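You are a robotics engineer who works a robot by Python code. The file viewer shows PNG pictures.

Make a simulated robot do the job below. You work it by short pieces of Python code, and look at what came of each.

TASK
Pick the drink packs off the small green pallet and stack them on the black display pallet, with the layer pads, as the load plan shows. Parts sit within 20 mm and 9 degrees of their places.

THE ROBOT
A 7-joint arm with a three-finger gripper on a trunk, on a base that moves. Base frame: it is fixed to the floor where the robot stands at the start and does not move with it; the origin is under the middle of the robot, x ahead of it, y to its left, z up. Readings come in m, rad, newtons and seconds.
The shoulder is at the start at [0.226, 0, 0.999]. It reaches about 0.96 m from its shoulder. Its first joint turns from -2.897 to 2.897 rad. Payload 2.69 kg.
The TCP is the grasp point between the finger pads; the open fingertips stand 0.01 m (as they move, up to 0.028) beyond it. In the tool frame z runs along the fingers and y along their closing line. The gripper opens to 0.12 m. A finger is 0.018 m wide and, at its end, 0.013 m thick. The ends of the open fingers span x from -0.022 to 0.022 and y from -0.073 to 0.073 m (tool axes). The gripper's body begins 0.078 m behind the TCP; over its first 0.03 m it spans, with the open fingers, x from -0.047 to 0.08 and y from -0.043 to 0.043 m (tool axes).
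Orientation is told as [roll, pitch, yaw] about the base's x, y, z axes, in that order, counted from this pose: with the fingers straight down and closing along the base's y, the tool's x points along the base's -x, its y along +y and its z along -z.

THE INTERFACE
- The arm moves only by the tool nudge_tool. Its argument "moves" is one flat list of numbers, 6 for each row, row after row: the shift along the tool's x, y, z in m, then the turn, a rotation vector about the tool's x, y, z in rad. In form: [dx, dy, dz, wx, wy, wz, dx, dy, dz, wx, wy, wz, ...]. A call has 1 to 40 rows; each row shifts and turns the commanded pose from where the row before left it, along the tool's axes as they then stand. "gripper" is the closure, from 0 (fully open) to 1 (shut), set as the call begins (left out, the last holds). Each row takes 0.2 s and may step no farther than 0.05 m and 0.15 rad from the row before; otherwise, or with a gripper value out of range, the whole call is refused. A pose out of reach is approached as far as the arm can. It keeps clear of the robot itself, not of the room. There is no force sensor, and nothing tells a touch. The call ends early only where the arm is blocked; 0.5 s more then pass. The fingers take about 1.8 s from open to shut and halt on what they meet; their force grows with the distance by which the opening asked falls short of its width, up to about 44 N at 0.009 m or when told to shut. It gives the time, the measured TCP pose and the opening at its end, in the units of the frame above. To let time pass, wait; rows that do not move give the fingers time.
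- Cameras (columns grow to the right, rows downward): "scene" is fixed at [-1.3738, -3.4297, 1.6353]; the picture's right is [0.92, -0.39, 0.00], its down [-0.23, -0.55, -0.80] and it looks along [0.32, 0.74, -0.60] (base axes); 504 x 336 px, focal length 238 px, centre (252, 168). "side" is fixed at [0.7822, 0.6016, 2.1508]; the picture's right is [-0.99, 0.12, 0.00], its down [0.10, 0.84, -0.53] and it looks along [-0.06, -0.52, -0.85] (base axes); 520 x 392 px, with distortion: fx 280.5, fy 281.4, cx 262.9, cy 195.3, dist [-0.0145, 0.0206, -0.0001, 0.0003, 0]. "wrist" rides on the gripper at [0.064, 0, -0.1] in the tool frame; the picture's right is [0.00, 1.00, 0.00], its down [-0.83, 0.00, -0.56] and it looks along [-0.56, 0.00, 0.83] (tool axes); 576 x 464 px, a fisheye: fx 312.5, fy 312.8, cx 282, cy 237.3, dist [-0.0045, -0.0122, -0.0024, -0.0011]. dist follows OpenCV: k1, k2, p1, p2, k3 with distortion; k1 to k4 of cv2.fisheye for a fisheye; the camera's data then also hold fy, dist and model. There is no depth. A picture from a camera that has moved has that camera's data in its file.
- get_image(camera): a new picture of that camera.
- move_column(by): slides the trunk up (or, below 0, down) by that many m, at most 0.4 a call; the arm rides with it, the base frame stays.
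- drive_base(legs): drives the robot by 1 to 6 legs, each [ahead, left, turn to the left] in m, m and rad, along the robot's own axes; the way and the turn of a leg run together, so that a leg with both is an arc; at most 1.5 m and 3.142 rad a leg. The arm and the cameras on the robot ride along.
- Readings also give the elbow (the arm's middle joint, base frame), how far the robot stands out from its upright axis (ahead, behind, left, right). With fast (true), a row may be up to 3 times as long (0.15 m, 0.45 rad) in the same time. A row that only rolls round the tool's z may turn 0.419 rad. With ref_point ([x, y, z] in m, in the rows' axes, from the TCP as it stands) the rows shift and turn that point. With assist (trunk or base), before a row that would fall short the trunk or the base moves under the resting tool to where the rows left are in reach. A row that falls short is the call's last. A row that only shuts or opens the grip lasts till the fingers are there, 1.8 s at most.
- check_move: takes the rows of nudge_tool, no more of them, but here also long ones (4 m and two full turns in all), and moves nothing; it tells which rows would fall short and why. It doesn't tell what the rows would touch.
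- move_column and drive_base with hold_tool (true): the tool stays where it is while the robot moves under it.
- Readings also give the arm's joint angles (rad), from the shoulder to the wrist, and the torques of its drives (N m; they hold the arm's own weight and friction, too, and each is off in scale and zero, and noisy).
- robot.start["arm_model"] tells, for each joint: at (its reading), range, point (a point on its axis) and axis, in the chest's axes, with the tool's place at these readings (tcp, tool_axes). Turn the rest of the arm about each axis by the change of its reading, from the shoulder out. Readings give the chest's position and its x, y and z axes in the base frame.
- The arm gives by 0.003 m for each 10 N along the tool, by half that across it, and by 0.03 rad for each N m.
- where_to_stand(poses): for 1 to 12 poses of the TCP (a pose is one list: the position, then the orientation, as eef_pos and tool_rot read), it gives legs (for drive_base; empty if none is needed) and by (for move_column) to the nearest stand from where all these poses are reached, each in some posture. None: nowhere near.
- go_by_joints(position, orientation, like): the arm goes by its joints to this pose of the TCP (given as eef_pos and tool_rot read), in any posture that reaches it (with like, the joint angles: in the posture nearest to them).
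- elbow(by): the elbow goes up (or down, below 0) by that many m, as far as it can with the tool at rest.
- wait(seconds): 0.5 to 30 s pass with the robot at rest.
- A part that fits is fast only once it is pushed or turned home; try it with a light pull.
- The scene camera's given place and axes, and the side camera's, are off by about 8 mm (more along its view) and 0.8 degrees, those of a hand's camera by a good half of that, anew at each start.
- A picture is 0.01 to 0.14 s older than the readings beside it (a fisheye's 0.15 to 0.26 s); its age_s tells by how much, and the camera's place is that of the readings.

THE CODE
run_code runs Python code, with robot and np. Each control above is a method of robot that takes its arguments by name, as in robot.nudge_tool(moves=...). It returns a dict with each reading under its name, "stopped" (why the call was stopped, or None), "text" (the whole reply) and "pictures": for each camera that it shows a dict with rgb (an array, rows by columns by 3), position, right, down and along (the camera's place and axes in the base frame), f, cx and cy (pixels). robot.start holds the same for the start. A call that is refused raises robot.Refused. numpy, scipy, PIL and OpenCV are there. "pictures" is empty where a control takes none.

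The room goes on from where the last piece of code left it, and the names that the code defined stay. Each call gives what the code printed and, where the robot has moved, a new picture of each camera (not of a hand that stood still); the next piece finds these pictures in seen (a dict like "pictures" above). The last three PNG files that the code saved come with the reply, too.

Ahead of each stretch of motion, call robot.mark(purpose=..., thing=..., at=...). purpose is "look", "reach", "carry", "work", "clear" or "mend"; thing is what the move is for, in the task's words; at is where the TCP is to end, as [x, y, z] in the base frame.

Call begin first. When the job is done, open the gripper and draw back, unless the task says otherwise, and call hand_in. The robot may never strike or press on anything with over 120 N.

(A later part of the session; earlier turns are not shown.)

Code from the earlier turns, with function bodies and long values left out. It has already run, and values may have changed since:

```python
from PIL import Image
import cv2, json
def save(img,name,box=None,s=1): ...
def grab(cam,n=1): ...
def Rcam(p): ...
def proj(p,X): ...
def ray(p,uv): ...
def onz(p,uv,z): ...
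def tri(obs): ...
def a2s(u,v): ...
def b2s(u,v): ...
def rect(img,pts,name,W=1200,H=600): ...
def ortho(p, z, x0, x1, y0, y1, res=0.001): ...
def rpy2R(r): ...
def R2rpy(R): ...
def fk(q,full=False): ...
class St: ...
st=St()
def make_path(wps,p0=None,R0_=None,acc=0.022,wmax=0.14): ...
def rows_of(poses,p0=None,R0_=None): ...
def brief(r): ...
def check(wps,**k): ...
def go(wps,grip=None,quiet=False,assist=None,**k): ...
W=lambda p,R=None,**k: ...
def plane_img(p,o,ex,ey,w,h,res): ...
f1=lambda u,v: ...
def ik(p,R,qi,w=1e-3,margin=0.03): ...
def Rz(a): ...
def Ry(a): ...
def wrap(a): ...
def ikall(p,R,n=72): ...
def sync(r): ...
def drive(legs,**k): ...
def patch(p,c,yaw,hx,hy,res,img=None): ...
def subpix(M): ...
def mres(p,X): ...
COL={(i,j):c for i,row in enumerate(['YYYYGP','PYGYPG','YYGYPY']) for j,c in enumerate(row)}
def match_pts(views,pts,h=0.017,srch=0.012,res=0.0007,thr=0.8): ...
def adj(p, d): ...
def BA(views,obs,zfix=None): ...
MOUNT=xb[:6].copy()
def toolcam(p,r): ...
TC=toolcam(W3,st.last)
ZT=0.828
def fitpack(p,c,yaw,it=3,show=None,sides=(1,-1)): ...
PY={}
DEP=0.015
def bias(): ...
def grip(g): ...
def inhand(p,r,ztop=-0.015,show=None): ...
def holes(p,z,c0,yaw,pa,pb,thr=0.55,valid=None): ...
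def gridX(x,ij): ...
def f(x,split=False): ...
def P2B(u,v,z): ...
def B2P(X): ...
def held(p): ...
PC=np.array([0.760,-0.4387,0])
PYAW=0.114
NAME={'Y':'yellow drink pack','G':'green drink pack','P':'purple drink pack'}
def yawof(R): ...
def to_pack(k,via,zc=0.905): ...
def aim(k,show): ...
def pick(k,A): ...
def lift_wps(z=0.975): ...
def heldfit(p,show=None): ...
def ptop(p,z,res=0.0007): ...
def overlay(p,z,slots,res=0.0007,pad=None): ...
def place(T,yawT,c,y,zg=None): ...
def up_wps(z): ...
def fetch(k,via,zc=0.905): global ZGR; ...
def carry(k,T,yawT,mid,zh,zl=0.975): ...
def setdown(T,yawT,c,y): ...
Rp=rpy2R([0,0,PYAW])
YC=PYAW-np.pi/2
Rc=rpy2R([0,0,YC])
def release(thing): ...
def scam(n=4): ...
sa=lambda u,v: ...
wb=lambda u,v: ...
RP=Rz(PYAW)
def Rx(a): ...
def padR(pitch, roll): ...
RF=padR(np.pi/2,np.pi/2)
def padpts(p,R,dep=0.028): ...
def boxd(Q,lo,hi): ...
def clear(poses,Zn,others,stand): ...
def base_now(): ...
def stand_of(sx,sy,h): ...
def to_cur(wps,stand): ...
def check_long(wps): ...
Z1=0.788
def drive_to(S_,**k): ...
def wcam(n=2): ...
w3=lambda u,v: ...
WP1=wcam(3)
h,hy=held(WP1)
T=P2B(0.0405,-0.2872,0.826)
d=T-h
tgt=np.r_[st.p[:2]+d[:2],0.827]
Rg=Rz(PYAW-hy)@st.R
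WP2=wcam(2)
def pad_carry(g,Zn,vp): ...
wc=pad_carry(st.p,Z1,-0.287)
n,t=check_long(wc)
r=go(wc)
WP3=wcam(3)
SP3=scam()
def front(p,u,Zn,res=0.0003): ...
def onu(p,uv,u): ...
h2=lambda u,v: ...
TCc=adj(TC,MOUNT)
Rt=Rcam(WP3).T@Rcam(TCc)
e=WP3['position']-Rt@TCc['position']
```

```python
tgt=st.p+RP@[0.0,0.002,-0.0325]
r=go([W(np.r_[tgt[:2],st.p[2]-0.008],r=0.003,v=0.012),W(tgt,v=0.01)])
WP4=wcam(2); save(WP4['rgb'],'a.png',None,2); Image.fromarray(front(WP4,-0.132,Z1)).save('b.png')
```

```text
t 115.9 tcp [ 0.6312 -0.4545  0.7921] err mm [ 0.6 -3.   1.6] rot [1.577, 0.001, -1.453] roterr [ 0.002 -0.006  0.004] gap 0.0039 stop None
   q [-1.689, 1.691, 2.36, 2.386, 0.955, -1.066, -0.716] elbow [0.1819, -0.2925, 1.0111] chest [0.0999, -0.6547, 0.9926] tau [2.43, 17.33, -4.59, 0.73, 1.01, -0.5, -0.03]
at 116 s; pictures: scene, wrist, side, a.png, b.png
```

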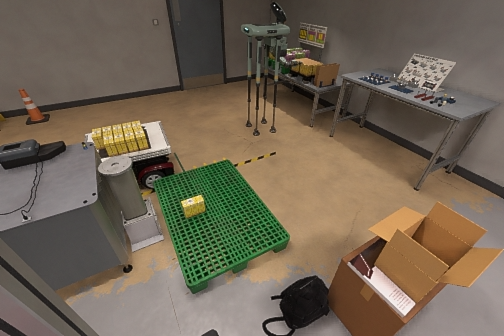

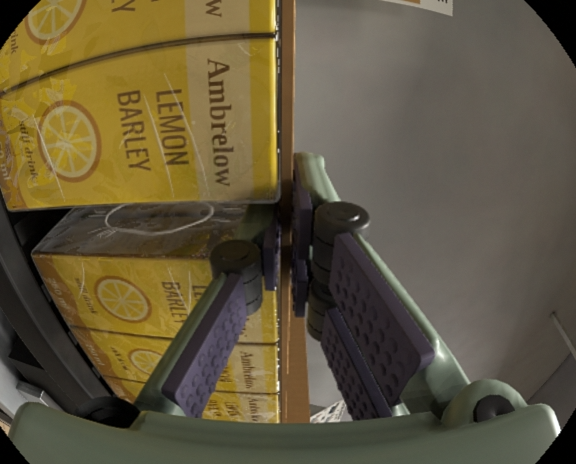

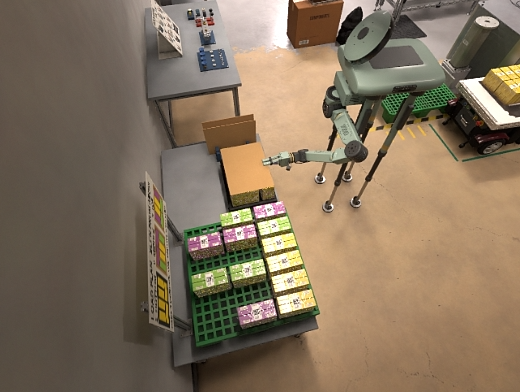

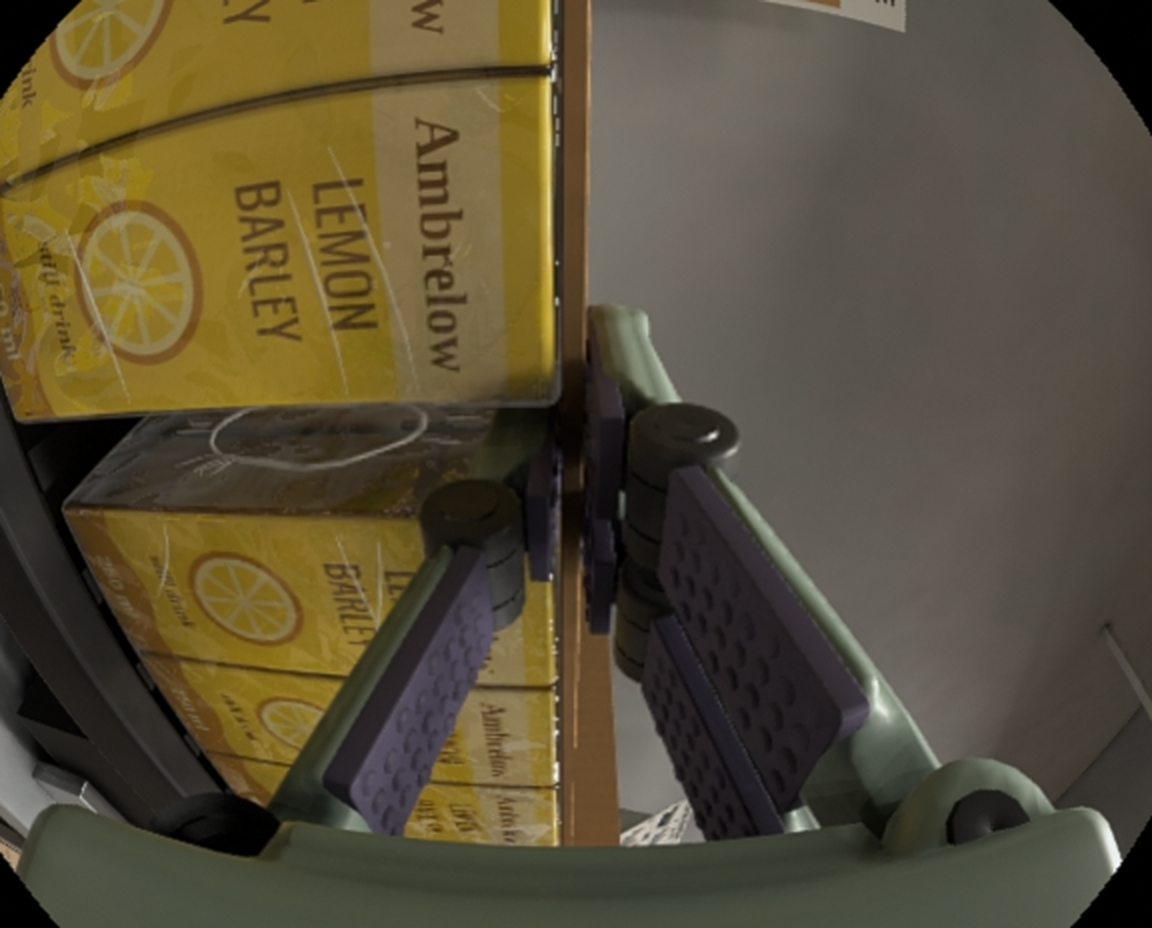

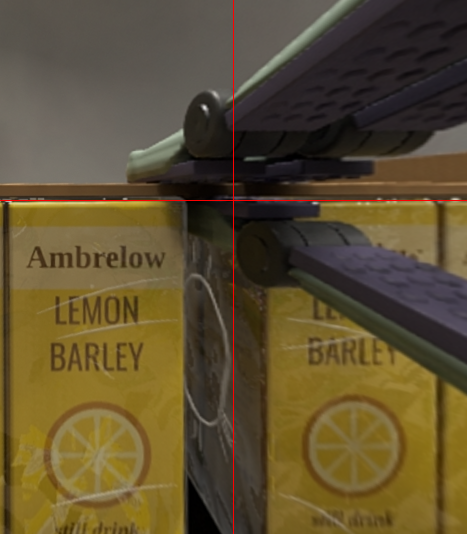

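```python
SB=stand_of(0.40,-0.10,0.2)
c,y=PY[(1,0)]
pre=to_cur([W([c[0],c[1],0.93],rpy2R([0,0,y]))],SB)[0]; print(pre['p'])
wp=[W(st.p+RP@[-0.05,0,0],v=0.02,r=0.012),W(st.p+RP@[-0.05,0.02,0.10],padR(1.35,1.35),r=0.05),pre]
print(check_long(wp))
# the whole of layer 2 from that stand
Z2=0.919
L2=[(0.0935,-0.096,1),(0.0935,0.096,1),(-0.047,-0.1445,0),(-0.047,-0.0505,0),(-0.047,0.0505,0),(-0.047,0.1445,0)]
K2=[(1,0),(2,4),(2,2),(0,0),(0,1),(1,2)]
for k,(u,v,cr) in zip(K2,L2):
    c,y=PY[k]; Rk=rpy2R([0,0,y]); Rs=Rc if cr else Rp; T=P2B(u,v,Z2-DEP)
    w2=[W([0.80,0.15,0.92]),W([c[0],c[1],0.90],Rk),W([c[0],c[1],0.813],r=0.001),W([c[0],c[1],0.975]),W([0.80,-0.1,1.0]),W(T+[0,0,0.15],Rs),W(T)]
    print(k,check_long(wp+to_cur(w2,SB)))
```

```text
[ 0.6785 -0.2503  0.93  ]
(18, 'would fall short: row 4, 5, 6, 7, 8, 9, 10, 11, 12, 13, 14, 15, 16, 17, 18 (row 4: joint 4 at its end (1 is at the shoulder); short by 0.025 m and 0.07 rad; another posture of the arm reaches the last pose; with assist the robot looks for a place from which the rows are in reach)')
(1, 0) (28, 'would fall short: row 2, 3, 4, 5, 6 (row 2: joint 4 at its end (1 is at the shoulder); short by 0.021 m and 0.07 rad; another posture of the arm reaches the last pose; with assist the robot looks for a place from which the rows are in reach)')
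(2, 4) (26, 'would fall short: row 2, 3, 4, 5, 6 (row 2: joint 4 at its end (1 is at the shoulder); short by 0.019 m and 0.052 rad; another posture of the arm reaches the last pose; with assist the robot looks for a place from which the rows are in reach)')
(2, 2) (27, 'would fall short: row 2, 3, 4, 5, 6 (row 2: joint 4 at its end (1 is at the shoulder); short by 0.02 m and 0.052 rad; another posture of the arm reaches the last pose; with assist the robot looks for a place from which the rows are in reach)')
(0, 0) (28, 'would fall short: row 2, 3, 4, 5, 6, 7 (row 2: joint 4 at its end (1 is at the shoulder); short by 0.021 m and 0.07 rad; another posture of the arm reaches the last pose; with assist the robot looks for a place from which the rows are in reach)')
(0, 1) (25, 'would fall short: row 2, 3, 4, 5, 6 (row 2: joint 4 at its end (1 is at the shoulder); short by 0.02 m and 0.052 rad; another posture of the arm reaches the last pose; with assist the robot looks for a place from which the rows are in reach)')
(1, 2) (21, 'would fall short: row 2, 3, 4, 5, 6 (row 2: joint 4 at its end (1 is at the shoulder); short by 0.021 m and 0.07 rad; another posture of the arm reaches the last pose; with assist the robot looks for a place from which the rows are in reach)')
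at 116 s; pictures: scene, wrist, side
```

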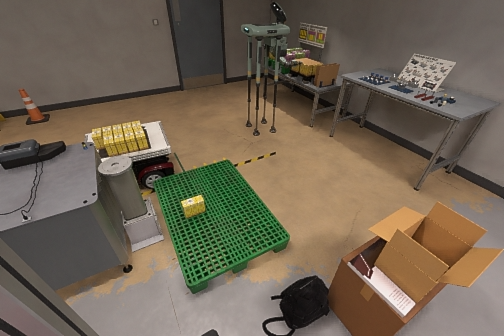

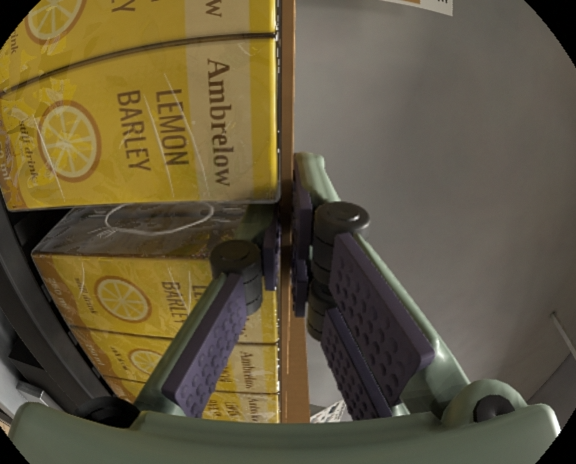

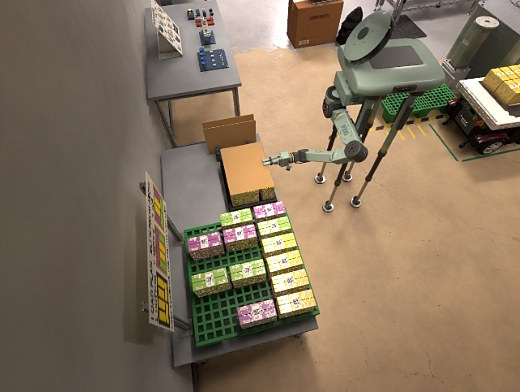

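```python
wp=[W(st.p+RP@[-0.05,0,0],v=0.02,r=0.008),W(st.p+RP@[-0.05,0.075,0.075],padR(1.4,1.35),r=0.04),pre]
print(check_long(wp))
for k,(u,v,cr) in zip(K2,L2):
    c,y=PY[k]; Rk=rpy2R([0,0,y]); Rs=Rc if cr else Rp; T=P2B(u,v,Z2-DEP)
    w2=[W([0.80,0.15,0.92]),W([c[0],c[1],0.90],Rk),W([c[0],c[1],0.813],r=0.001),W([c[0],c[1],0.975]),W([0.80,-0.1,1.0]),W(T+[0,0,0.15],Rs),W(T)]
    print(k,check_long(wp+to_cur(w2,SB)))
print(np.round([np.r_[B2P(p+R[:,2]*0.028)] for p,R in make_path(wp)],3))
```

```text
(19, "would fall short: row 6, 7, 8, 9, 10, 11, 12, 13, 14, 15, 16, 17, 18, 19 (row 6: the arm would meet the robot's body; short by 0.011 m and 0.07 rad; another posture of the arm reaches the last pose; with assist the robot looks for a place from which the rows are in reach)")
(1, 0) (29, "would fall short: row 3, 4, 5, 6, 7, 8, 9, 10, 11, 12, 13, 14, 15, 16, 17, 18, 19, 20, 21, 22, 23, 24, 25, 26, 27, 28, 29 (row 3: the arm would meet the robot's body; short by 0.015 m and 0.07 rad; another posture of the arm reaches the last pose; with assist the robot looks for a place from which the rows are in reach)")
(2, 4) (26, "would fall short: row 3, 4, 5, 6, 7, 8, 9, 10, 11, 12, 13, 14, 15, 16, 17, 18, 19, 20, 21, 22, 23, 24, 25, 26 (row 3: the arm would meet the robot's body; short by 0.016 m and 0.07 rad; another posture of the arm reaches the last pose; with assist the robot looks for a place from which the rows are in reach)")
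(2, 2) (27, "would fall short: row 3, 4, 5, 6, 7, 8, 9, 10, 11, 12, 13, 14, 15, 16, 17, 18, 19, 20, 21, 22, 23, 24, 25, 26, 27 (row 3: the arm would meet the robot's body; short by 0.016 m and 0.07 rad; another posture of the arm reaches the last pose; with assist the robot looks for a place from which the rows are in reach)")
(0, 0) (28, "would fall short: row 3, 4, 5, 6, 7, 8, 9, 10, 11, 12, 13, 14, 15, 16, 17, 18, 19, 20, 21, 22, 23, 24, 25, 26, 27, 28 (row 3: the arm would meet the robot's body; short by 0.01 m and 0.052 rad; another posture of the arm reaches the last pose; with assist the robot looks for a place from which the rows are in reach)")
(0, 1) (25, "would fall short: row 3, 4, 5, 6, 7, 8, 9, 10, 11, 12, 13, 14, 15, 16, 17, 18, 19, 20, 21, 22, 23, 24, 25 (row 3: the arm would meet the robot's body; short by 0.016 m and 0.07 rad; another posture of the arm reaches the last pose; with assist the robot looks for a place from which the rows are in reach)")
(1, 2) (22, "would fall short: row 3, 4, 5, 6, 7, 8, 9, 10, 11, 12, 13, 14, 15, 16, 17, 18, 19, 20, 21, 22 (row 3: the arm would meet the robot's body; short by 0.01 m and 0.052 rad; another posture of the arm reaches the last pose; with assist the robot looks for a place from which the rows are in reach)")
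[[-0.117  0.002  0.791]
 [-0.136  0.002  0.791]
 [-0.152  0.009  0.797]
 [-0.152  0.038  0.824]
 [-0.15   0.067  0.849]
 [-0.143  0.084  0.859]
 [-0.136  0.097  0.865]
 [-0.128  0.108  0.868]
 [-0.12   0.118  0.87 ]
 [-0.113  0.128  0.873]
 [-0.106  0.138  0.875]
 [-0.099  0.147  0.878]
 [-0.092  0.156  0.881]
 [-0.086  0.164  0.885]
 [-0.079  0.173  0.889]
 [-0.073  0.181  0.893]
 [-0.066  0.189  0.897]
 [-0.062  0.194  0.9  ]
 [-0.06   0.196  0.902]]
at 116 s; pictures: scene, wrist, side
```

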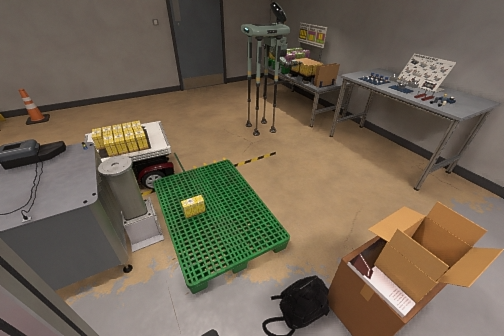

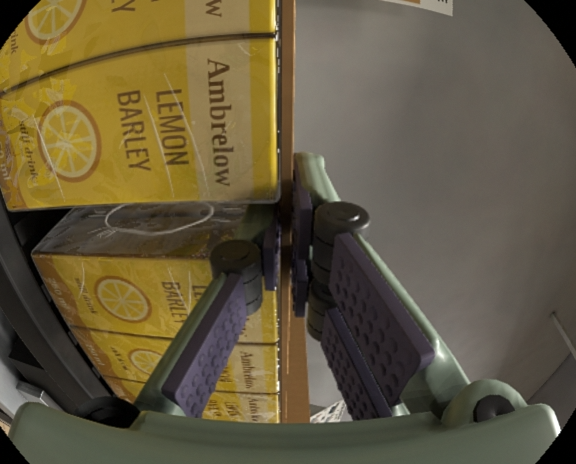

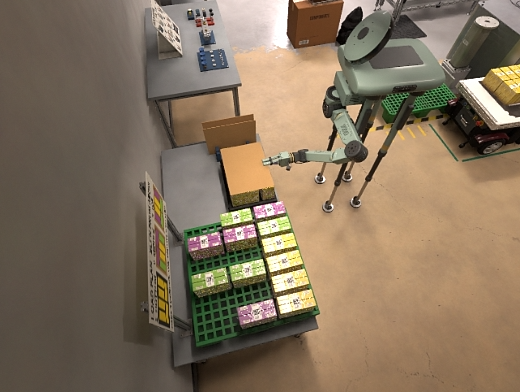

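```python
for a,b in [((-0.043,0.025,0.04),(0.04,0.05,0.10)),((-0.043,0.015,0.035),(0.06,0.03,0.10)),((-0.043,0.035,0.04),(0.06,0.08,0.10))]:
  for pit in (1.45,1.25):
    wp=[W(st.p+RP@[-0.045,0,0],v=0.02,r=0.008),W(st.p+RP@a,r=0.015),W(st.p+RP@b,padR(pit,1.3),r=0.04),pre]
    print(a,b,pit,check_long(wp))
```

```text
(-0.043, 0.025, 0.04) (0.04, 0.05, 0.1) 1.45 (20, "would fall short: row 8 (row 8: the arm would meet the robot's body; short by 0.006 m and 0.052 rad; another posture of the arm reaches the last pose; with assist the robot looks for a place from which the rows are in reach)")
(-0.043, 0.025, 0.04) (0.04, 0.05, 0.1) 1.25 (19, "would fall short: row 6 (row 6: the arm would meet the robot's body; short by 0.005 m and 0.017 rad; another posture of the arm reaches the last pose; with assist the robot looks for a place from which the rows are in reach)")
(-0.043, 0.015, 0.035) (0.06, 0.03, 0.1) 1.45 (20, "would fall short: row 9 (row 9: the arm would meet the robot's body; short by 0.011 m and 0.122 rad; another posture of the arm reaches the last pose; with assist the robot looks for a place from which the rows are in reach)")
(-0.043, 0.015, 0.035) (0.06, 0.03, 0.1) 1.25 (19, "would fall short: row 7 (row 7: the arm would meet the robot's body; short by 0.017 m and 0.122 rad; another posture of the arm reaches the last pose; with assist the robot looks for a place from which the rows are in reach)")
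(-0.043, 0.035, 0.04) (0.06, 0.08, 0.1) 1.45 (20, "would fall short: row 7 (row 7: the arm would meet the robot's body; short by 0.005 m and 0.035 rad; another posture of the arm reaches the last pose; with assist the robot looks for a place from which the rows are in reach)")
(-0.043, 0.035, 0.04) (0.06, 0.08, 0.1) 1.25 (19, "would fall short: row 7 (row 7: the arm would meet the robot's body; short by 0.016 m and 0.122 rad; another posture of the arm reaches the last pose; with assist the robot looks for a place from which the rows are in reach)")
at 116 s; pictures: scene, wrist, side
```

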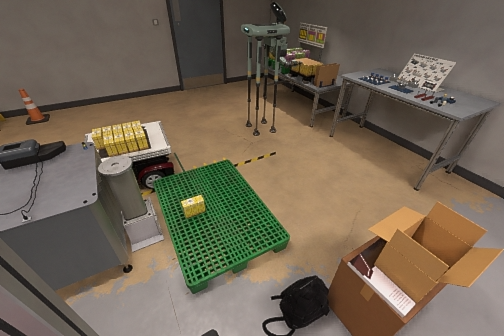

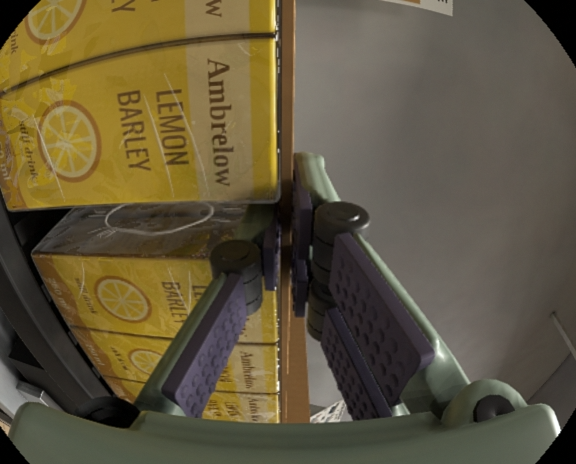

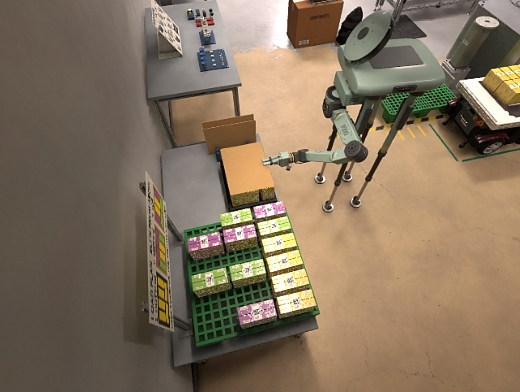

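```python
good=[]
for a,b in [((-0.043,0.025,0.04),(0.06,0.04,0.09)),((-0.043,0.025,0.04),(0.10,0.04,0.095)),((-0.043,0.025,0.04),(0.14,0.04,0.10))]:
  for pit,rol in ((1.57,1.57),(1.5,1.2),(1.57,1.0)):
    wp=[W(st.p+RP@[-0.045,0,0],v=0.02,r=0.008),W(st.p+RP@a,r=0.015),W(st.p+RP@b,padR(pit,rol),r=0.04),pre]
    n,t=check_long(wp); print(a,b,pit,rol,n,t[:110])
    if 'every' in t: good.append(wp)
```

```text
(-0.043, 0.025, 0.04) (0.06, 0.04, 0.09) 1.57 1.57 21 would fall short: row 9 (row 9: the arm would meet the robot's body; short by 0.011 m and 0.122 rad; another p
(-0.043, 0.025, 0.04) (0.06, 0.04, 0.09) 1.5 1.2 20 would fall short: row 9 (row 9: the arm would meet the robot's body; short by 0.003 m and 0.035 rad; another p
(-0.043, 0.025, 0.04) (0.06, 0.04, 0.09) 1.57 1.0 21 would fall short: row 11 (row 11: the arm would meet the robot's body; short by 0.009 m and 0.087 rad; another
(-0.043, 0.025, 0.04) (0.1, 0.04, 0.095) 1.57 1.57 22 would fall short: row 11 (row 11: the arm would meet the robot's body; short by 0.009 m and 0.105 rad; another
(-0.043, 0.025, 0.04) (0.1, 0.04, 0.095) 1.5 1.2 20 would fall short: row 10 (row 10: the arm would meet the robot's body; short by 0.012 m and 0.122 rad; another
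(-0.043, 0.025, 0.04) (0.1, 0.04, 0.095) 1.57 1.0 21 would fall short: row 11 (row 11: the arm would meet the robot's body; short by 0.005 m and 0.052 rad; another
(-0.043, 0.025, 0.04) (0.14, 0.04, 0.1) 1.57 1.57 22 would fall short: row 11 (row 11: the arm would meet the robot's body; short by 0.005 m and 0.052 rad; another
(-0.043, 0.025, 0.04) (0.14, 0.04, 0.1) 1.5 1.2 21 would fall short: row 11 (row 11: the arm would meet the robot's body; short by 0.013 m and 0.122 rad; another
(-0.043, 0.025, 0.04) (0.14, 0.04, 0.1) 1.57 1.0 21 would fall short: row 11 (row 11: the arm would meet the robot's body; short by 0.004 m and 0.035 rad; another
at 116 s; pictures: scene, wrist, side
```

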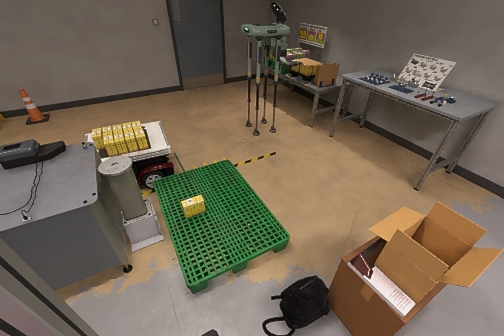

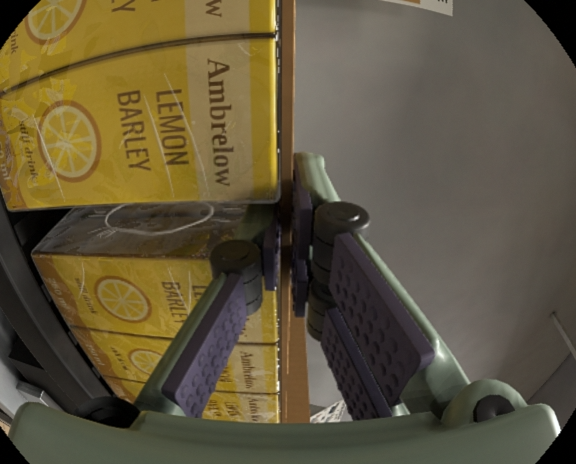

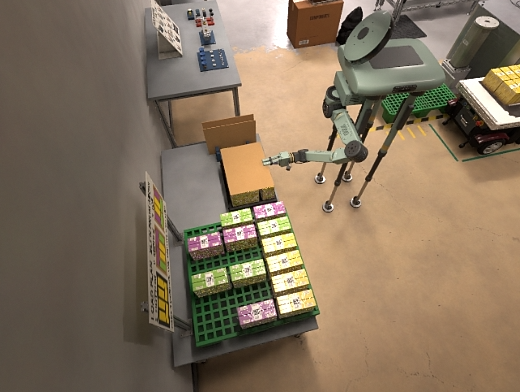

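```python
c,y=PY[(2,4)]
pre=to_cur([W([c[0]-0.02,c[1]-0.02,0.93],rpy2R([0,0,y]))],SB)[0]; print(pre['p'])
good=[]
for a,b in [((-0.043,0.02,0.04),(0.05,0.0,0.09)),((-0.043,0.02,0.04),(0.10,-0.04,0.095))]:
  for pit,rol in ((1.57,1.57),(1.4,1.3)):
    wp=[W(st.p+RP@[-0.045,0,0],v=0.02,r=0.008),W(st.p+RP@a,r=0.015),W(st.p+RP@b,padR(pit,rol),r=0.04),pre]
    n,t=check_long(wp); print(a,b,pit,rol,n,t[:110])
    if 'every' in t: good.append(wp)
K2=[(2,4),(1,0),(2,2),(0,0),(0,1),(1,2)]
if good:
  wp=good[0]
  for k,(u,v,cr) in zip(K2,L2):
    c,y=PY[k]; Rk=rpy2R([0,0,y]); Rs=Rc if cr else Rp; T=P2B(u,v,Z2-DEP)
    w2=[W([0.80,0.15,0.92]),W([c[0],c[1],0.90],Rk),W([c[0],c[1],0.813],r=0.001),W([c[0],c[1],0.975]),W([0.80,-0.1,1.0]),W(T+[0,0,0.15],Rs),W(T)]
    print(k,check_long(wp+to_cur(w2,SB)))
  print(np.round([np.r_[B2P(p+R[:,2]*0.028)] for p,R in make_path(wp)],3)[:10])
```

```text
[ 0.8054 -0.6629  0.93  ]
(-0.043, 0.02, 0.04) (0.05, 0.0, 0.09) 1.57 1.57 21 every row is in reach
(-0.043, 0.02, 0.04) (0.05, 0.0, 0.09) 1.4 1.3 19 every row is in reach
(-0.043, 0.02, 0.04) (0.1, -0.04, 0.095) 1.57 1.57 22 every row is in reach
(-0.043, 0.02, 0.04) (0.1, -0.04, 0.095) 1.4 1.3 20 every row is in reach
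(2, 4) (27, 'every row is in reach')
(1, 0) (30, 'every row is in reach')
(2, 2) (28, 'every row is in reach')
(0, 0) (29, 'every row is in reach')
(0, 1) (26, 'every row is in reach')
(1, 2) (23, 'every row is in reach')
[[-0.117  0.002  0.791]
 [-0.136  0.002  0.791]
 [-0.146  0.01   0.807]
 [-0.127  0.018  0.84 ]
 [-0.087  0.01   0.862]
 [-0.054 -0.006  0.877]
 [-0.042 -0.021  0.881]
 [-0.035 -0.035  0.883]
 [-0.029 -0.05   0.883]
 [-0.024 -0.064  0.884]]
at 116 s; pictures: scene, wrist, side
```

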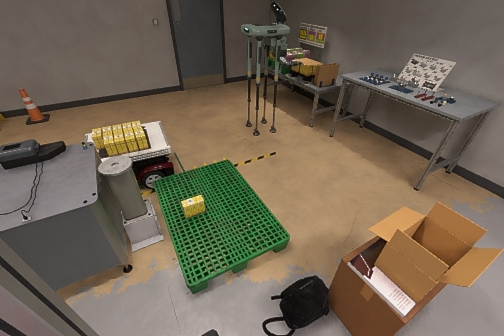

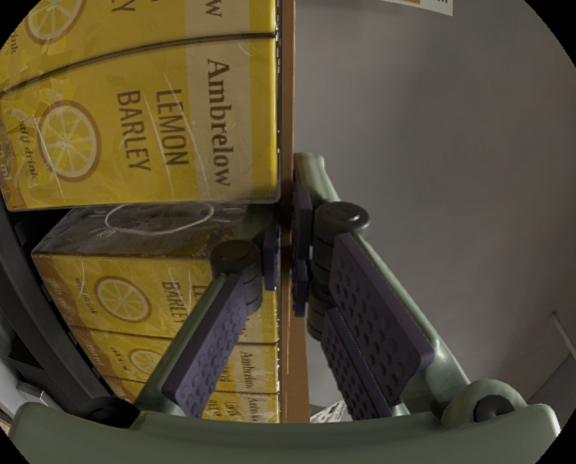

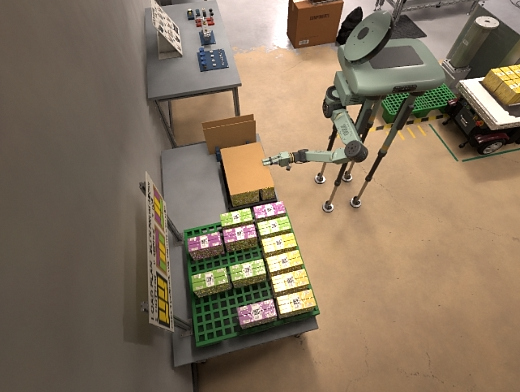

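```python
p0=st.p.copy()
w1=[W(p0+RP@[-0.05,0,0],v=0.02)]
w2=[W(p0+RP@[-0.048,0.025,0.05],r=0.012),W(p0+RP@[0.06,0.0,0.10],padR(1.4,1.3),r=0.04),pre]
n,t=check_long([dict(w1[0],r=0.001)]+w2); assert 'every' in t,t
robot.mark(purpose='clear',thing='layer pad',at=list(map(float,w1[0]['p'])))
grip(0.82); go(w1)
WP5=wcam(); SP5=scam()
Image.fromarray(overlay(SP5,Z1+0.004,[],pad=(0.13,0.175))).save('a.png'); save(WP5['rgb'],'b.png',None,1.5)
print(check(w2)['text'])
```

```text
t 116.7 tcp [ 0.6332 -0.4516  0.7893] err mm [ 2.6 -0.1 -1.2] rot [1.572, -0.002, -1.457] roterr [-0.002 -0.001 -0.   ] gap 0.022 stop None
   q [-1.691, 1.691, 2.361, 2.384, 0.956, -1.059, -0.719] elbow [0.1819, -0.2925, 1.0111] chest [0.1001, -0.6546, 0.9924] tau [2.08, 19.68, -6.64, 1.36, 1.56, -1.44, -0.02]
t 118.0 tcp [ 0.5821 -0.4575  0.7906] err mm [ 1.2 -0.3  0.1] rot [1.572, -0.002, -1.457] roterr [-0.002 -0.001 -0.   ] gap 0.022 stop None
   q [-1.868, 1.646, 2.423, 2.459, 1.105, -0.997, -0.688] elbow [0.1153, -0.3026, 1.0006] chest [0.1007, -0.6542, 0.9997] tau [1.64, 17.56, -6.25, 2.2, 1.55, -1.28, -0.03]
every row is in reach
at 118 s; pictures: scene, wrist, side, a.png, b.png
```

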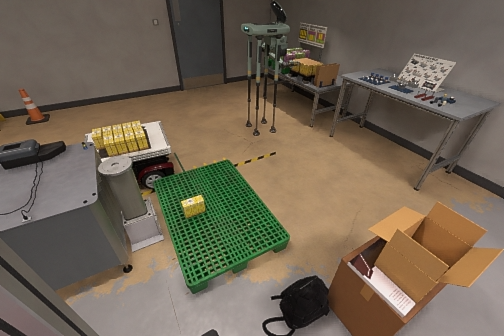

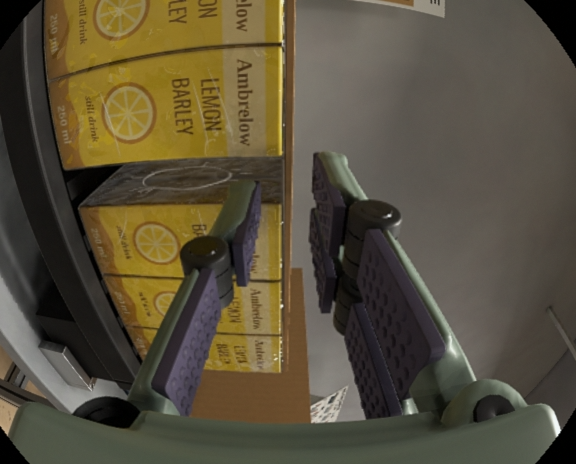

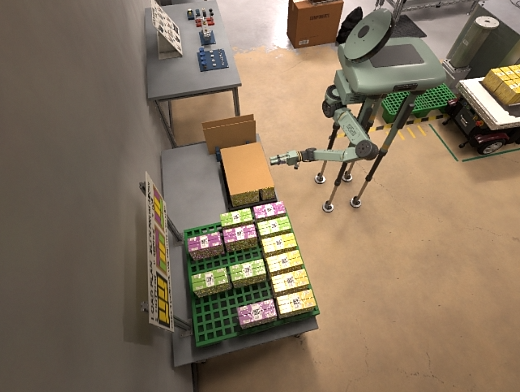

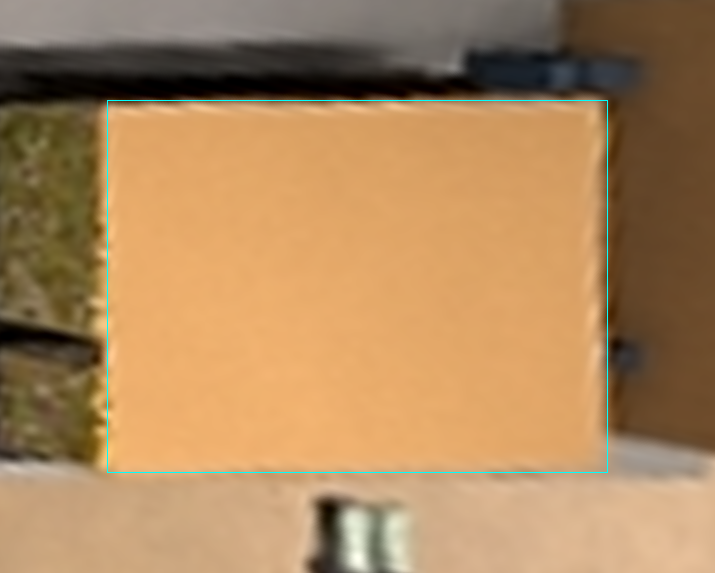

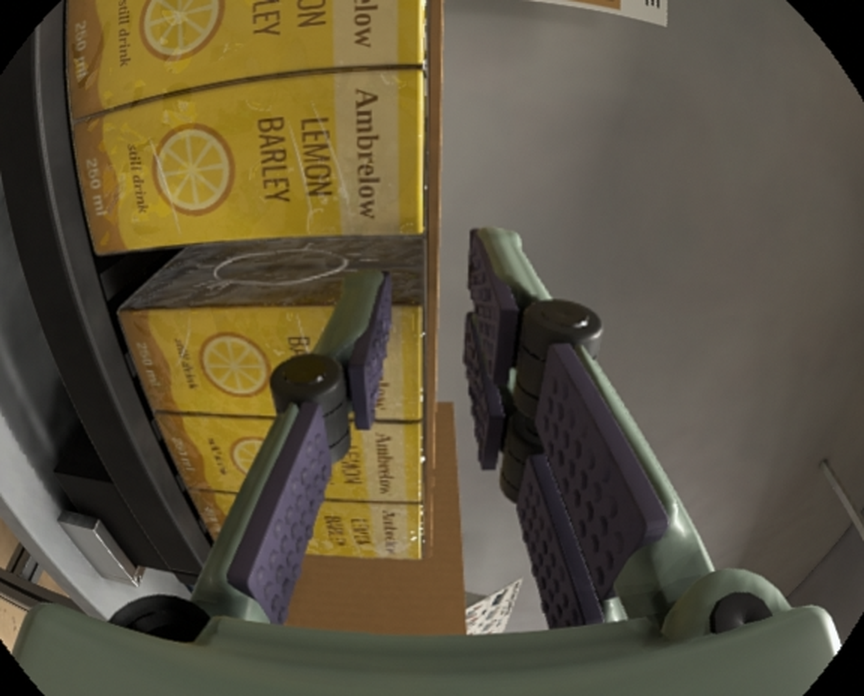

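```python
c,y=PY[(2,4)]
robot.mark(purpose='reach',thing=NAME['P'],at=[float(c[0]),float(c[1]),ZT-DEP])
go(w2)
r=drive_to(SB); sync(r)
GO=0.31
wp=to_pack((2,4),[],zc=0.90); t=check(wp)['text']; assert 'every' in t,t
go(wp,grip=GO); sh=[]; A=aim((2,4),sh); Image.fromarray(sh[0]).save('a.png')
```

```text
t 122.0 tcp [ 0.8053 -0.6642  0.9297] err mm [-0.1 -1.3 -0.3] rot [-0.001, 0.002, -0.083] roterr [-0.001  0.002 -0.001] gap 0.022 stop None
   q [-0.62, 1.808, 1.447, 1.236, -1.761, -1.763, -0.562] elbow [0.5052, -0.4801, 1.0921] chest [0.1009, -0.6538, 1.0006] tau [1.72, 30.43, -8.64, -1.95, -0.01, 0.18, 0.01]
t 126.1 tcp [0.9999 0.0101 0.9298] err mm [ 2.   0.6 -0.3] rot [-0.004, -0.001, 0.115] roterr [-0.003 -0.002 -0.001] gap 0.022 stop None
   q [-0.623, 1.808, 1.445, 1.239, -1.761, -1.761, -0.562] elbow [0.6659, 0.1309, 1.0915] chest [0.3054, -0.1202, 1.0008] tau [2.67, 30.62, -8.33, -1.82, -0.03, 0.15, -0.01]
   base [0.1795, -0.1467, 0.202] [0.9799, 0.1995, -0.0001]
t 127.5 tcp [1.0134 0.0283 0.8694] err mm [-2.  -2.   1.4] rot [-0.004, -0.003, 0.113] roterr [-0.004 -0.003 -0.002] gap 0.0833 stop None
   q [-0.621, 1.728, 1.51, 1.211, -1.7, -1.681, -0.513] elbow [0.6712, 0.1373, 1.0596] chest [0.3058, -0.1199, 1.0014] tau [1.4, 30.92, -8.58, -1.47, 0.14, 0.18, -0.03]
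pack (2, 4) [1.0146 0.0274 0.828 ] 0.113 0.205 shift [  0.9   0.3 -56.2] dyaw -0.001 prior diff [-0.9 -2.8  0. ]
at 127 s; pictures: scene, wrist, side, a.png
```

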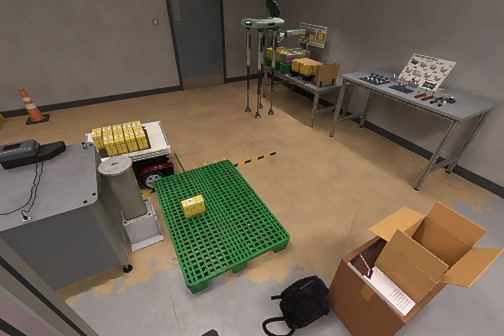

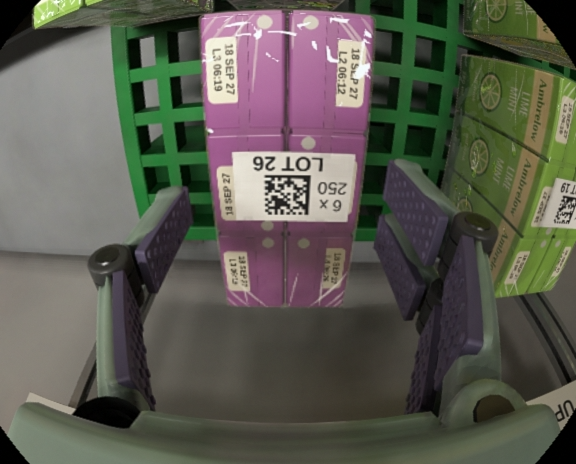

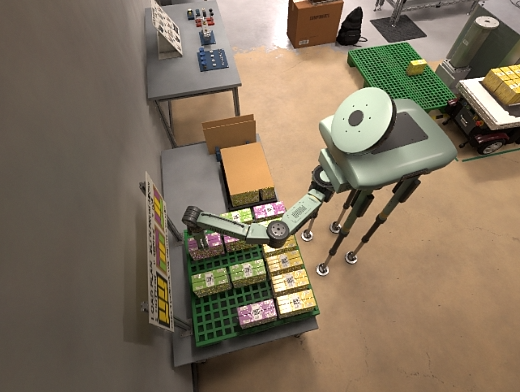

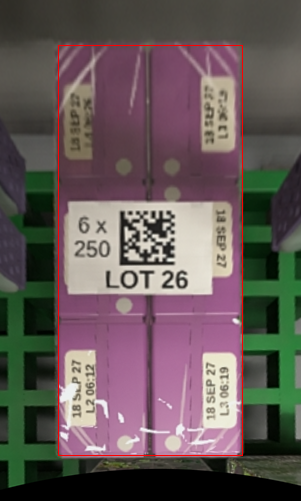

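```python
L2=[(0.090,-0.091,1),(0.090,0.091,1),(-0.045,-0.143,0),(-0.045,-0.0497,0),(-0.045,0.0497,0),(-0.045,0.143,0)]
r=pick((2,4),A); ZGR=r['eef_pos'][2]
u,v,cr=L2[0]; T=P2B(u,v,Z2)
p,c,y=carry((2,4),T,YC,[W([T[0]+0.005,T[1]+0.015,0.99],Rc,r=0.025)],0.945)
Image.fromarray(overlay(p,Z1+0.004,L2,pad=(0.13,0.175))).save('a.png')
setdown(T,YC,c,y)
```

```text
t 129.8 tcp [1.014  0.0283 0.8146] err mm [-2.3 -2.4  0.6] rot [-0.004, -0.001, 0.113] roterr [-0.004 -0.001 -0.001] gap 0.075 stop None
   q [-0.63, 1.644, 1.539, 1.241, -1.634, -1.623, -0.524] elbow [0.671, 0.1436, 1.0303] chest [0.3059, -0.1201, 1.0014] tau [0.1, 32.19, -7.64, -2.11, 0.82, -1.09, 0.09]
t 134.6 tcp [ 0.8592 -0.5177  0.9471] err mm [-1.6  0.2  2.1] rot [-0.002, 0.001, -1.462] roterr [ 0.001  0.002 -0.005] gap 0.075 stop None
   q [0.349, 1.817, 1.428, 1.147, -1.742, -1.798, 0.127] elbow [0.7433, -0.1861, 1.0935] chest [0.306, -0.1216, 1.0022] tau [2.83, 43.21, -13.36, -2.38, 0.02, 0.05, 0.01]
in hand [0.  0.5 0. ] -0.006 0.142
held [ 0.0889 -0.0887  0.9605] -0.009
t 135.7 tcp [ 0.86   -0.5202  0.9085] err mm [-2.1 -0.2  4.9] rot [-0.003, 0.001, -1.453] roterr [ 0.001  0.003 -0.005] gap 0.075 stop None
   q [0.335, 1.78, 1.47, 1.189, -1.731, -1.74, 0.103] elbow [0.7457, -0.181, 1.0759] chest [0.3057, -0.1215, 0.9996] tau [2.05, 35.1, -10.8, -1.3, -0.43, -0.16, -0.03]
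tau2 43.21 -> 35.1
in hand [0.4 1.2 0. ] 0.0 0.147
set [ 0.091  -0.0912  0.9223] 0.007
at 136 s; pictures: scene, wrist, side, a.png
```

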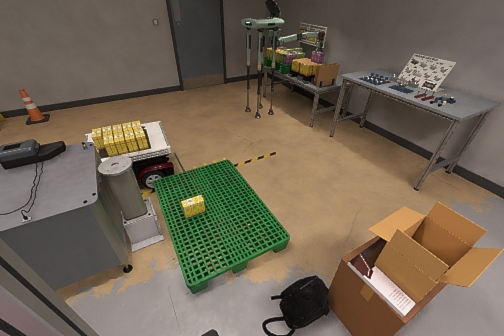

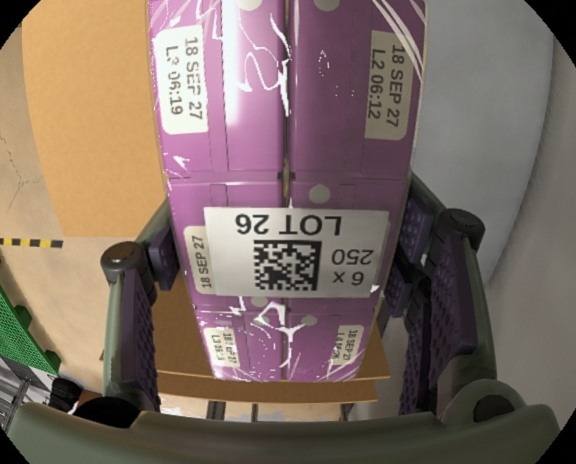

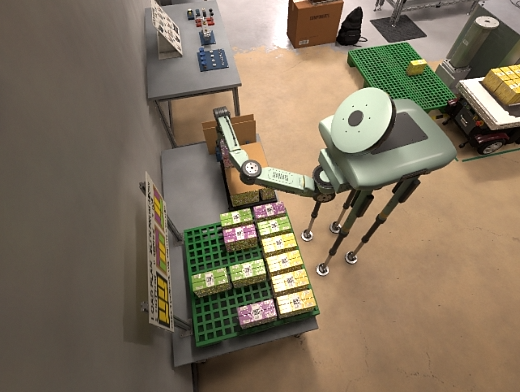

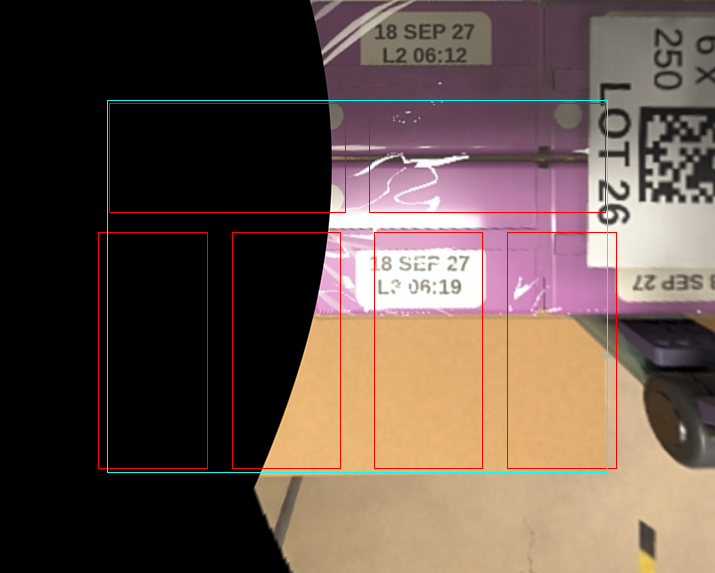

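```python
Z2=0.921
def pick(k,A):
    p,c,y,s,d,dy=A
    assert s>0.08 and np.hypot(*d[:2])<0.012 and abs(dy)<0.06
    tgt=np.r_[st.p[:2]+d[:2],ZT-DEP+0.001]; Rg=Rz(dy)@st.R
    r=go([W(np.r_[tgt[:2],0.857],Rg,r=0.004,v=0.008),W(tgt,Rg,v=0.02)],quiet=True,grip=GO)
    e=np.array(r['eef_pos'])-st.p
    if e[2]>0.004: brief(r); raise RuntimeError('stopped high')
    r=grip(1.0); assert 0.070<r['finger_gap']<0.079
    return r
for k in PY: PY[k]=(PY[k][0]+np.array([-0.002,-0.002,0]),PY[k][1])
def up2(h=0.075): return [W(st.p+[0,0,0.045],v=0.025,r=0.005),W(st.p+[0,0,h],r=0.028)]
release(NAME['P'])
fetch((1,0),up2()+[W([0.84,-0.25,0.97],r=0.1)])
u,v,cr=L2[1]; T=P2B(u,v,Z2)
p,c,y=carry((1,0),T,YC,[W(P2B(u,v+0.035,0.985),Rc,r=0.02)],0.945)
Image.fromarray(overlay(p,Z2,L2,pad=(0.13,0.175))).save('a.png')
setdown(T,YC,c,y)
```

```text
t 137.2 tcp [ 0.8589 -0.5209  0.9051] err mm [-3.2 -0.9  1.5] rot [-0.003, 0.001, -1.453] roterr [ 0.001  0.003 -0.005] gap 0.0784 stop None
   q [0.335, 1.772, 1.471, 1.19, -1.724, -1.737, 0.103] elbow [0.7512, -0.1837, 1.0759] chest [0.3052, -0.1212, 0.9997] tau [2.21, 31.05, -8.12, -1.73, 0.11, 0.17, -0.01]
pack (1, 0) [0.7878 0.388  0.828 ] 0.113 0.244 shift [  0.7   1.2 -55.3] dyaw -0.005 prior diff [-0.4 -0.   0. ]
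t 144.5 tcp [0.7882 0.3884 0.8148] err mm [-0.5 -0.9  0.8] rot [0.0, -0.003, 0.109] roterr [ 0.    -0.003 -0.007] gap 0.075 stop None
   q [-1.333, 1.655, 1.529, 1.253, -1.637, -1.635, 0.168] elbow [0.453, 0.2557, 1.0207] chest [0.3056, -0.12, 0.9942] tau [3.15, 31.67, -8.39, -1.92, -0.14, -0.54, 0.1]
t 149.9 tcp [ 0.8368 -0.3376  0.9473] err mm [-3.3 -0.5  2.3] rot [-0.003, -0.002, -1.461] roterr [-0.002  0.003 -0.004] gap 0.075 stop None
   q [-0.215, 1.944, 1.4, 1.696, -1.967, -1.681, 0.126] elbow [0.7188, 0.0029, 1.1306] chest [0.3059, -0.1211, 0.9923] tau [2.78, 29.45, -14.29, -4.86, 0.26, 0.21, 0.02]
in hand [1.6 1.  0. ] 0.004 0.223
held [0.0898 0.0916 0.9605] 0.001
t 151.0 tcp [ 0.838  -0.3379  0.9096] err mm [-2.4 -0.3  3.8] rot [0.001, 0.0, -1.464] roterr [ 0.    -0.001 -0.007] gap 0.075 stop None
   q [-0.22, 1.897, 1.452, 1.747, -1.913, -1.623, 0.106] elbow [0.728, 0.0057, 1.1158] chest [0.3075, -0.1196, 0.9947] tau [2.38, 27.59, -12.23, -4.11, 0.16, -0.28, -0.03]
tau2 29.45 -> 27.59
in hand [1.6 1.  0. ] 0.004 0.223
set [0.089  0.0909 0.9233] -0.001
at 151 s; pictures: scene, wrist, side, a.png
```

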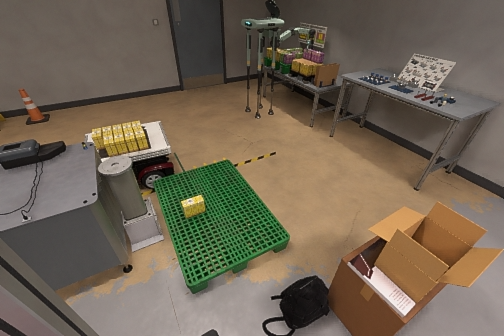

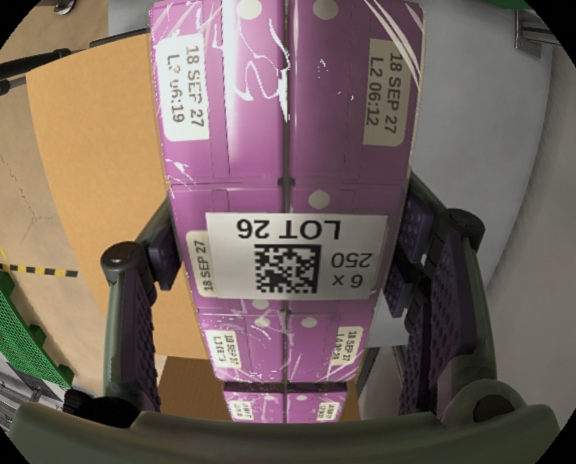

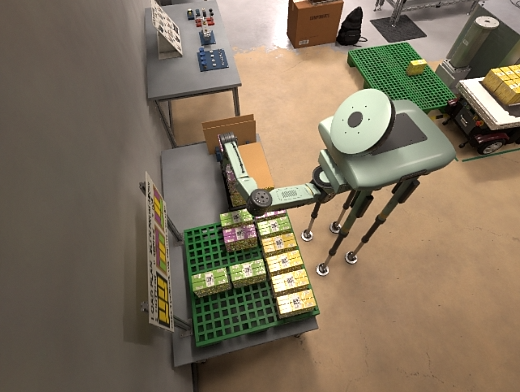

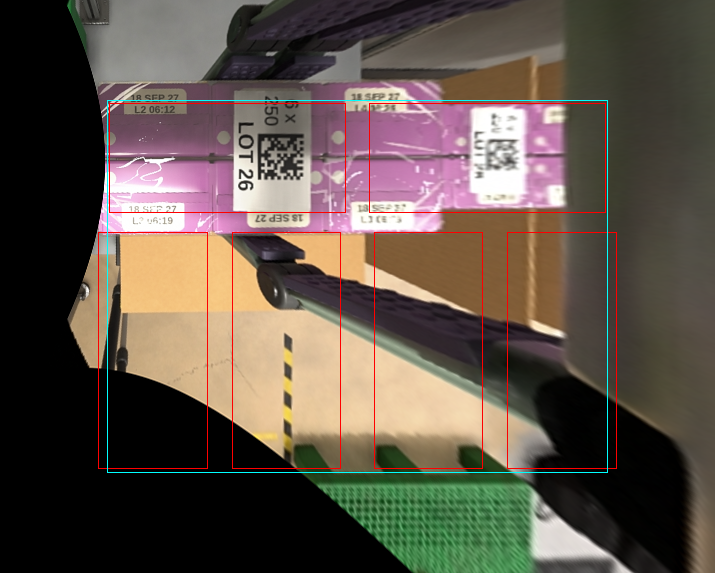

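```python
placed=[(P2B(u,v,Z2),YC) for u,v,cr in L2[:2]]
left={k for k in PY}-{(2,0),(2,1),(2,3),(1,1),(1,3),(2,5),(2,4),(1,0)}
def rim(c,y):
    a=np.linspace(-0.083,0.083,12);b=np.linspace(-0.038,0.038,6)
    q=np.r_[np.c_[a,a*0+.038],np.c_[a,a*0-.038],np.c_[b*0+.083,b],np.c_[b*0-.083,b]]; return c[:2]+q@Rz(y)[:2,:2].T
def packclear(wp,k,deck):
    ps=make_path(wp); P=[st.p]+[p for p,R in ps]; Y=[yawof(st.R)]+[yawof(R) for p,R in ps]; out=[]
    for i in range(1,len(P)):
        m=9
        for t in (0.25,0.5,0.75,1):
            p=P[i-1]+(P[i]-P[i-1])*t; y=Y[i-1]+wrap(Y[i]-Y[i-1])*t; q=rim(p,y); zb=p[2]-0.116
            for c,yy in placed+[PY[j] for j in left if j!=k]:
                l=np.abs((q-c[:2])@Rz(yy)[:2,:2])-[0.083,0.038]; dh=np.linalg.norm(np.maximum(l,0),axis=1).min()
                m=min(m,np.hypot(dh,max(zb-c[2],0)))
            l=np.abs((q-PC[:2])@RP[:2,:2])-[0.135,0.185]; m=min(m,np.hypot(np.linalg.norm(np.maximum(l,0),axis=1).min(),max(zb-deck,0)))
        out.append(m)
    return np.round(np.array(out)*1000).astype(int)
def carry(k,T,yawT,mid,zh,zl=0.975):
    Rq=rpy2R([0,0,yawT])
    wp=lift_wps(zl)+mid+[W([T[0],T[1],zh],Rq)]
    cl=packclear(wp,k,T[2]-0.13); print('clear',cl); assert cl.min()>=12
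    t=check(wp)['text']; assert 'every row is in reach' in t, t
    robot.mark(purpose='carry',thing=NAME[COL[k]],at=[float(T[0]),float(T[1]),float(T[2]-DEP)])
    r=go(wp); assert 0.070<r['finger_gap']<0.079
    left.discard(k); placed.append((T,yawT))
    p=wcam(); c,y=heldfit(p); print('held',B2P(c),round(y-yawT,3)); return p,c,y
release(NAME['P'])
fetch((2,2),up2())
u,v,cr=L2[2]; T=P2B(u,v,Z2)
p,c,y=carry((2,2),T,PYAW,[W(P2B(-0.075,0.27,0.985),Rp,r=0.08),W(P2B(u-0.025,v+0.02,0.975),Rp,r=0.02)],0.945)
Image.fromarray(overlay(p,Z2,L2,pad=(0.13,0.175))).save('a.png')
setdown(T,PYAW,c,y)
```

```text
t 152.3 tcp [ 0.8371 -0.3379  0.9065] err mm [-3.3 -0.3  0.7] rot [0.001, 0.0, -1.464] roterr [ 0.    -0.001 -0.007] gap 0.0785 stop None
   q [-0.216, 1.89, 1.456, 1.749, -1.906, -1.621, 0.105] elbow [0.7321, 0.0069, 1.1104] chest [0.3072, -0.1194, 0.9946] tau [2.21, 23.44, -8.74, -2.76, 0.16, 0.14, -0.04]
pack (2, 2) [0.9928 0.2186 0.828 ] 0.129 0.233 shift [  2.5   0.4 -56.4] dyaw 0.001 prior diff [ 1.6 -0.2  0. ]
t 158.3 tcp [0.9928 0.2176 0.8145] err mm [-0.8 -1.9  0.5] rot [0.0, 0.001, 0.126] roterr [-0.     0.001 -0.004] gap 0.0748 stop None
   q [-0.766, 1.728, 1.689, 0.942, -1.77, -1.569, -0.094] elbow [0.6363, 0.1767, 1.0468] chest [0.306, -0.1196, 0.992] tau [1.64, 34.46, -6.92, -2.28, 0.19, 0.08, 0.01]
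clear [18 18 18 17 23 32 33 34 35 36 37 37 38 39 40 41 42 42 42 41 40 40 38 22 14]
t 164.5 tcp [ 0.7279 -0.5866  0.946 ] err mm [-3.7 -0.7  1. ] rot [0.003, -0.001, 0.11] roterr [ 0.003 -0.001 -0.004] gap 0.0748 stop None
   q [0.49, 1.885, 1.478, 1.321, -1.855, -1.733, -1.758] elbow [0.7209, -0.2328, 1.112] chest [0.306, -0.1198, 0.9996] tau [1.15, 39.28, -13.76, -3.39, -0.02, 0.1, 0.0]
in hand [ 0.4 -0.   0. ] -0.008 0.202
held [-0.0485 -0.1442  0.96  ] -0.012
t 165.6 tcp [ 0.7299 -0.5831  0.9091] err mm [-5.   1.2  3.6] rot [0.0, 0.001, 0.118] roterr [-0.     0.001 -0.008] gap 0.0748 stop None
   q [0.466, 1.841, 1.511, 1.374, -1.827, -1.679, -1.777] elbow [0.7281, -0.2262, 1.0975] chest [0.3046, -0.1213, 0.9989] tau [2.52, 34.46, -11.78, -3.26, 0.47, 0.32, 0.0]
tau2 39.28 -> 34.46
in hand [0.4 0.2 0. ] -0.002 0.215
set [-0.0456 -0.1423  0.9235] 0.002
at 166 s; pictures: scene, wrist, side, a.png
```

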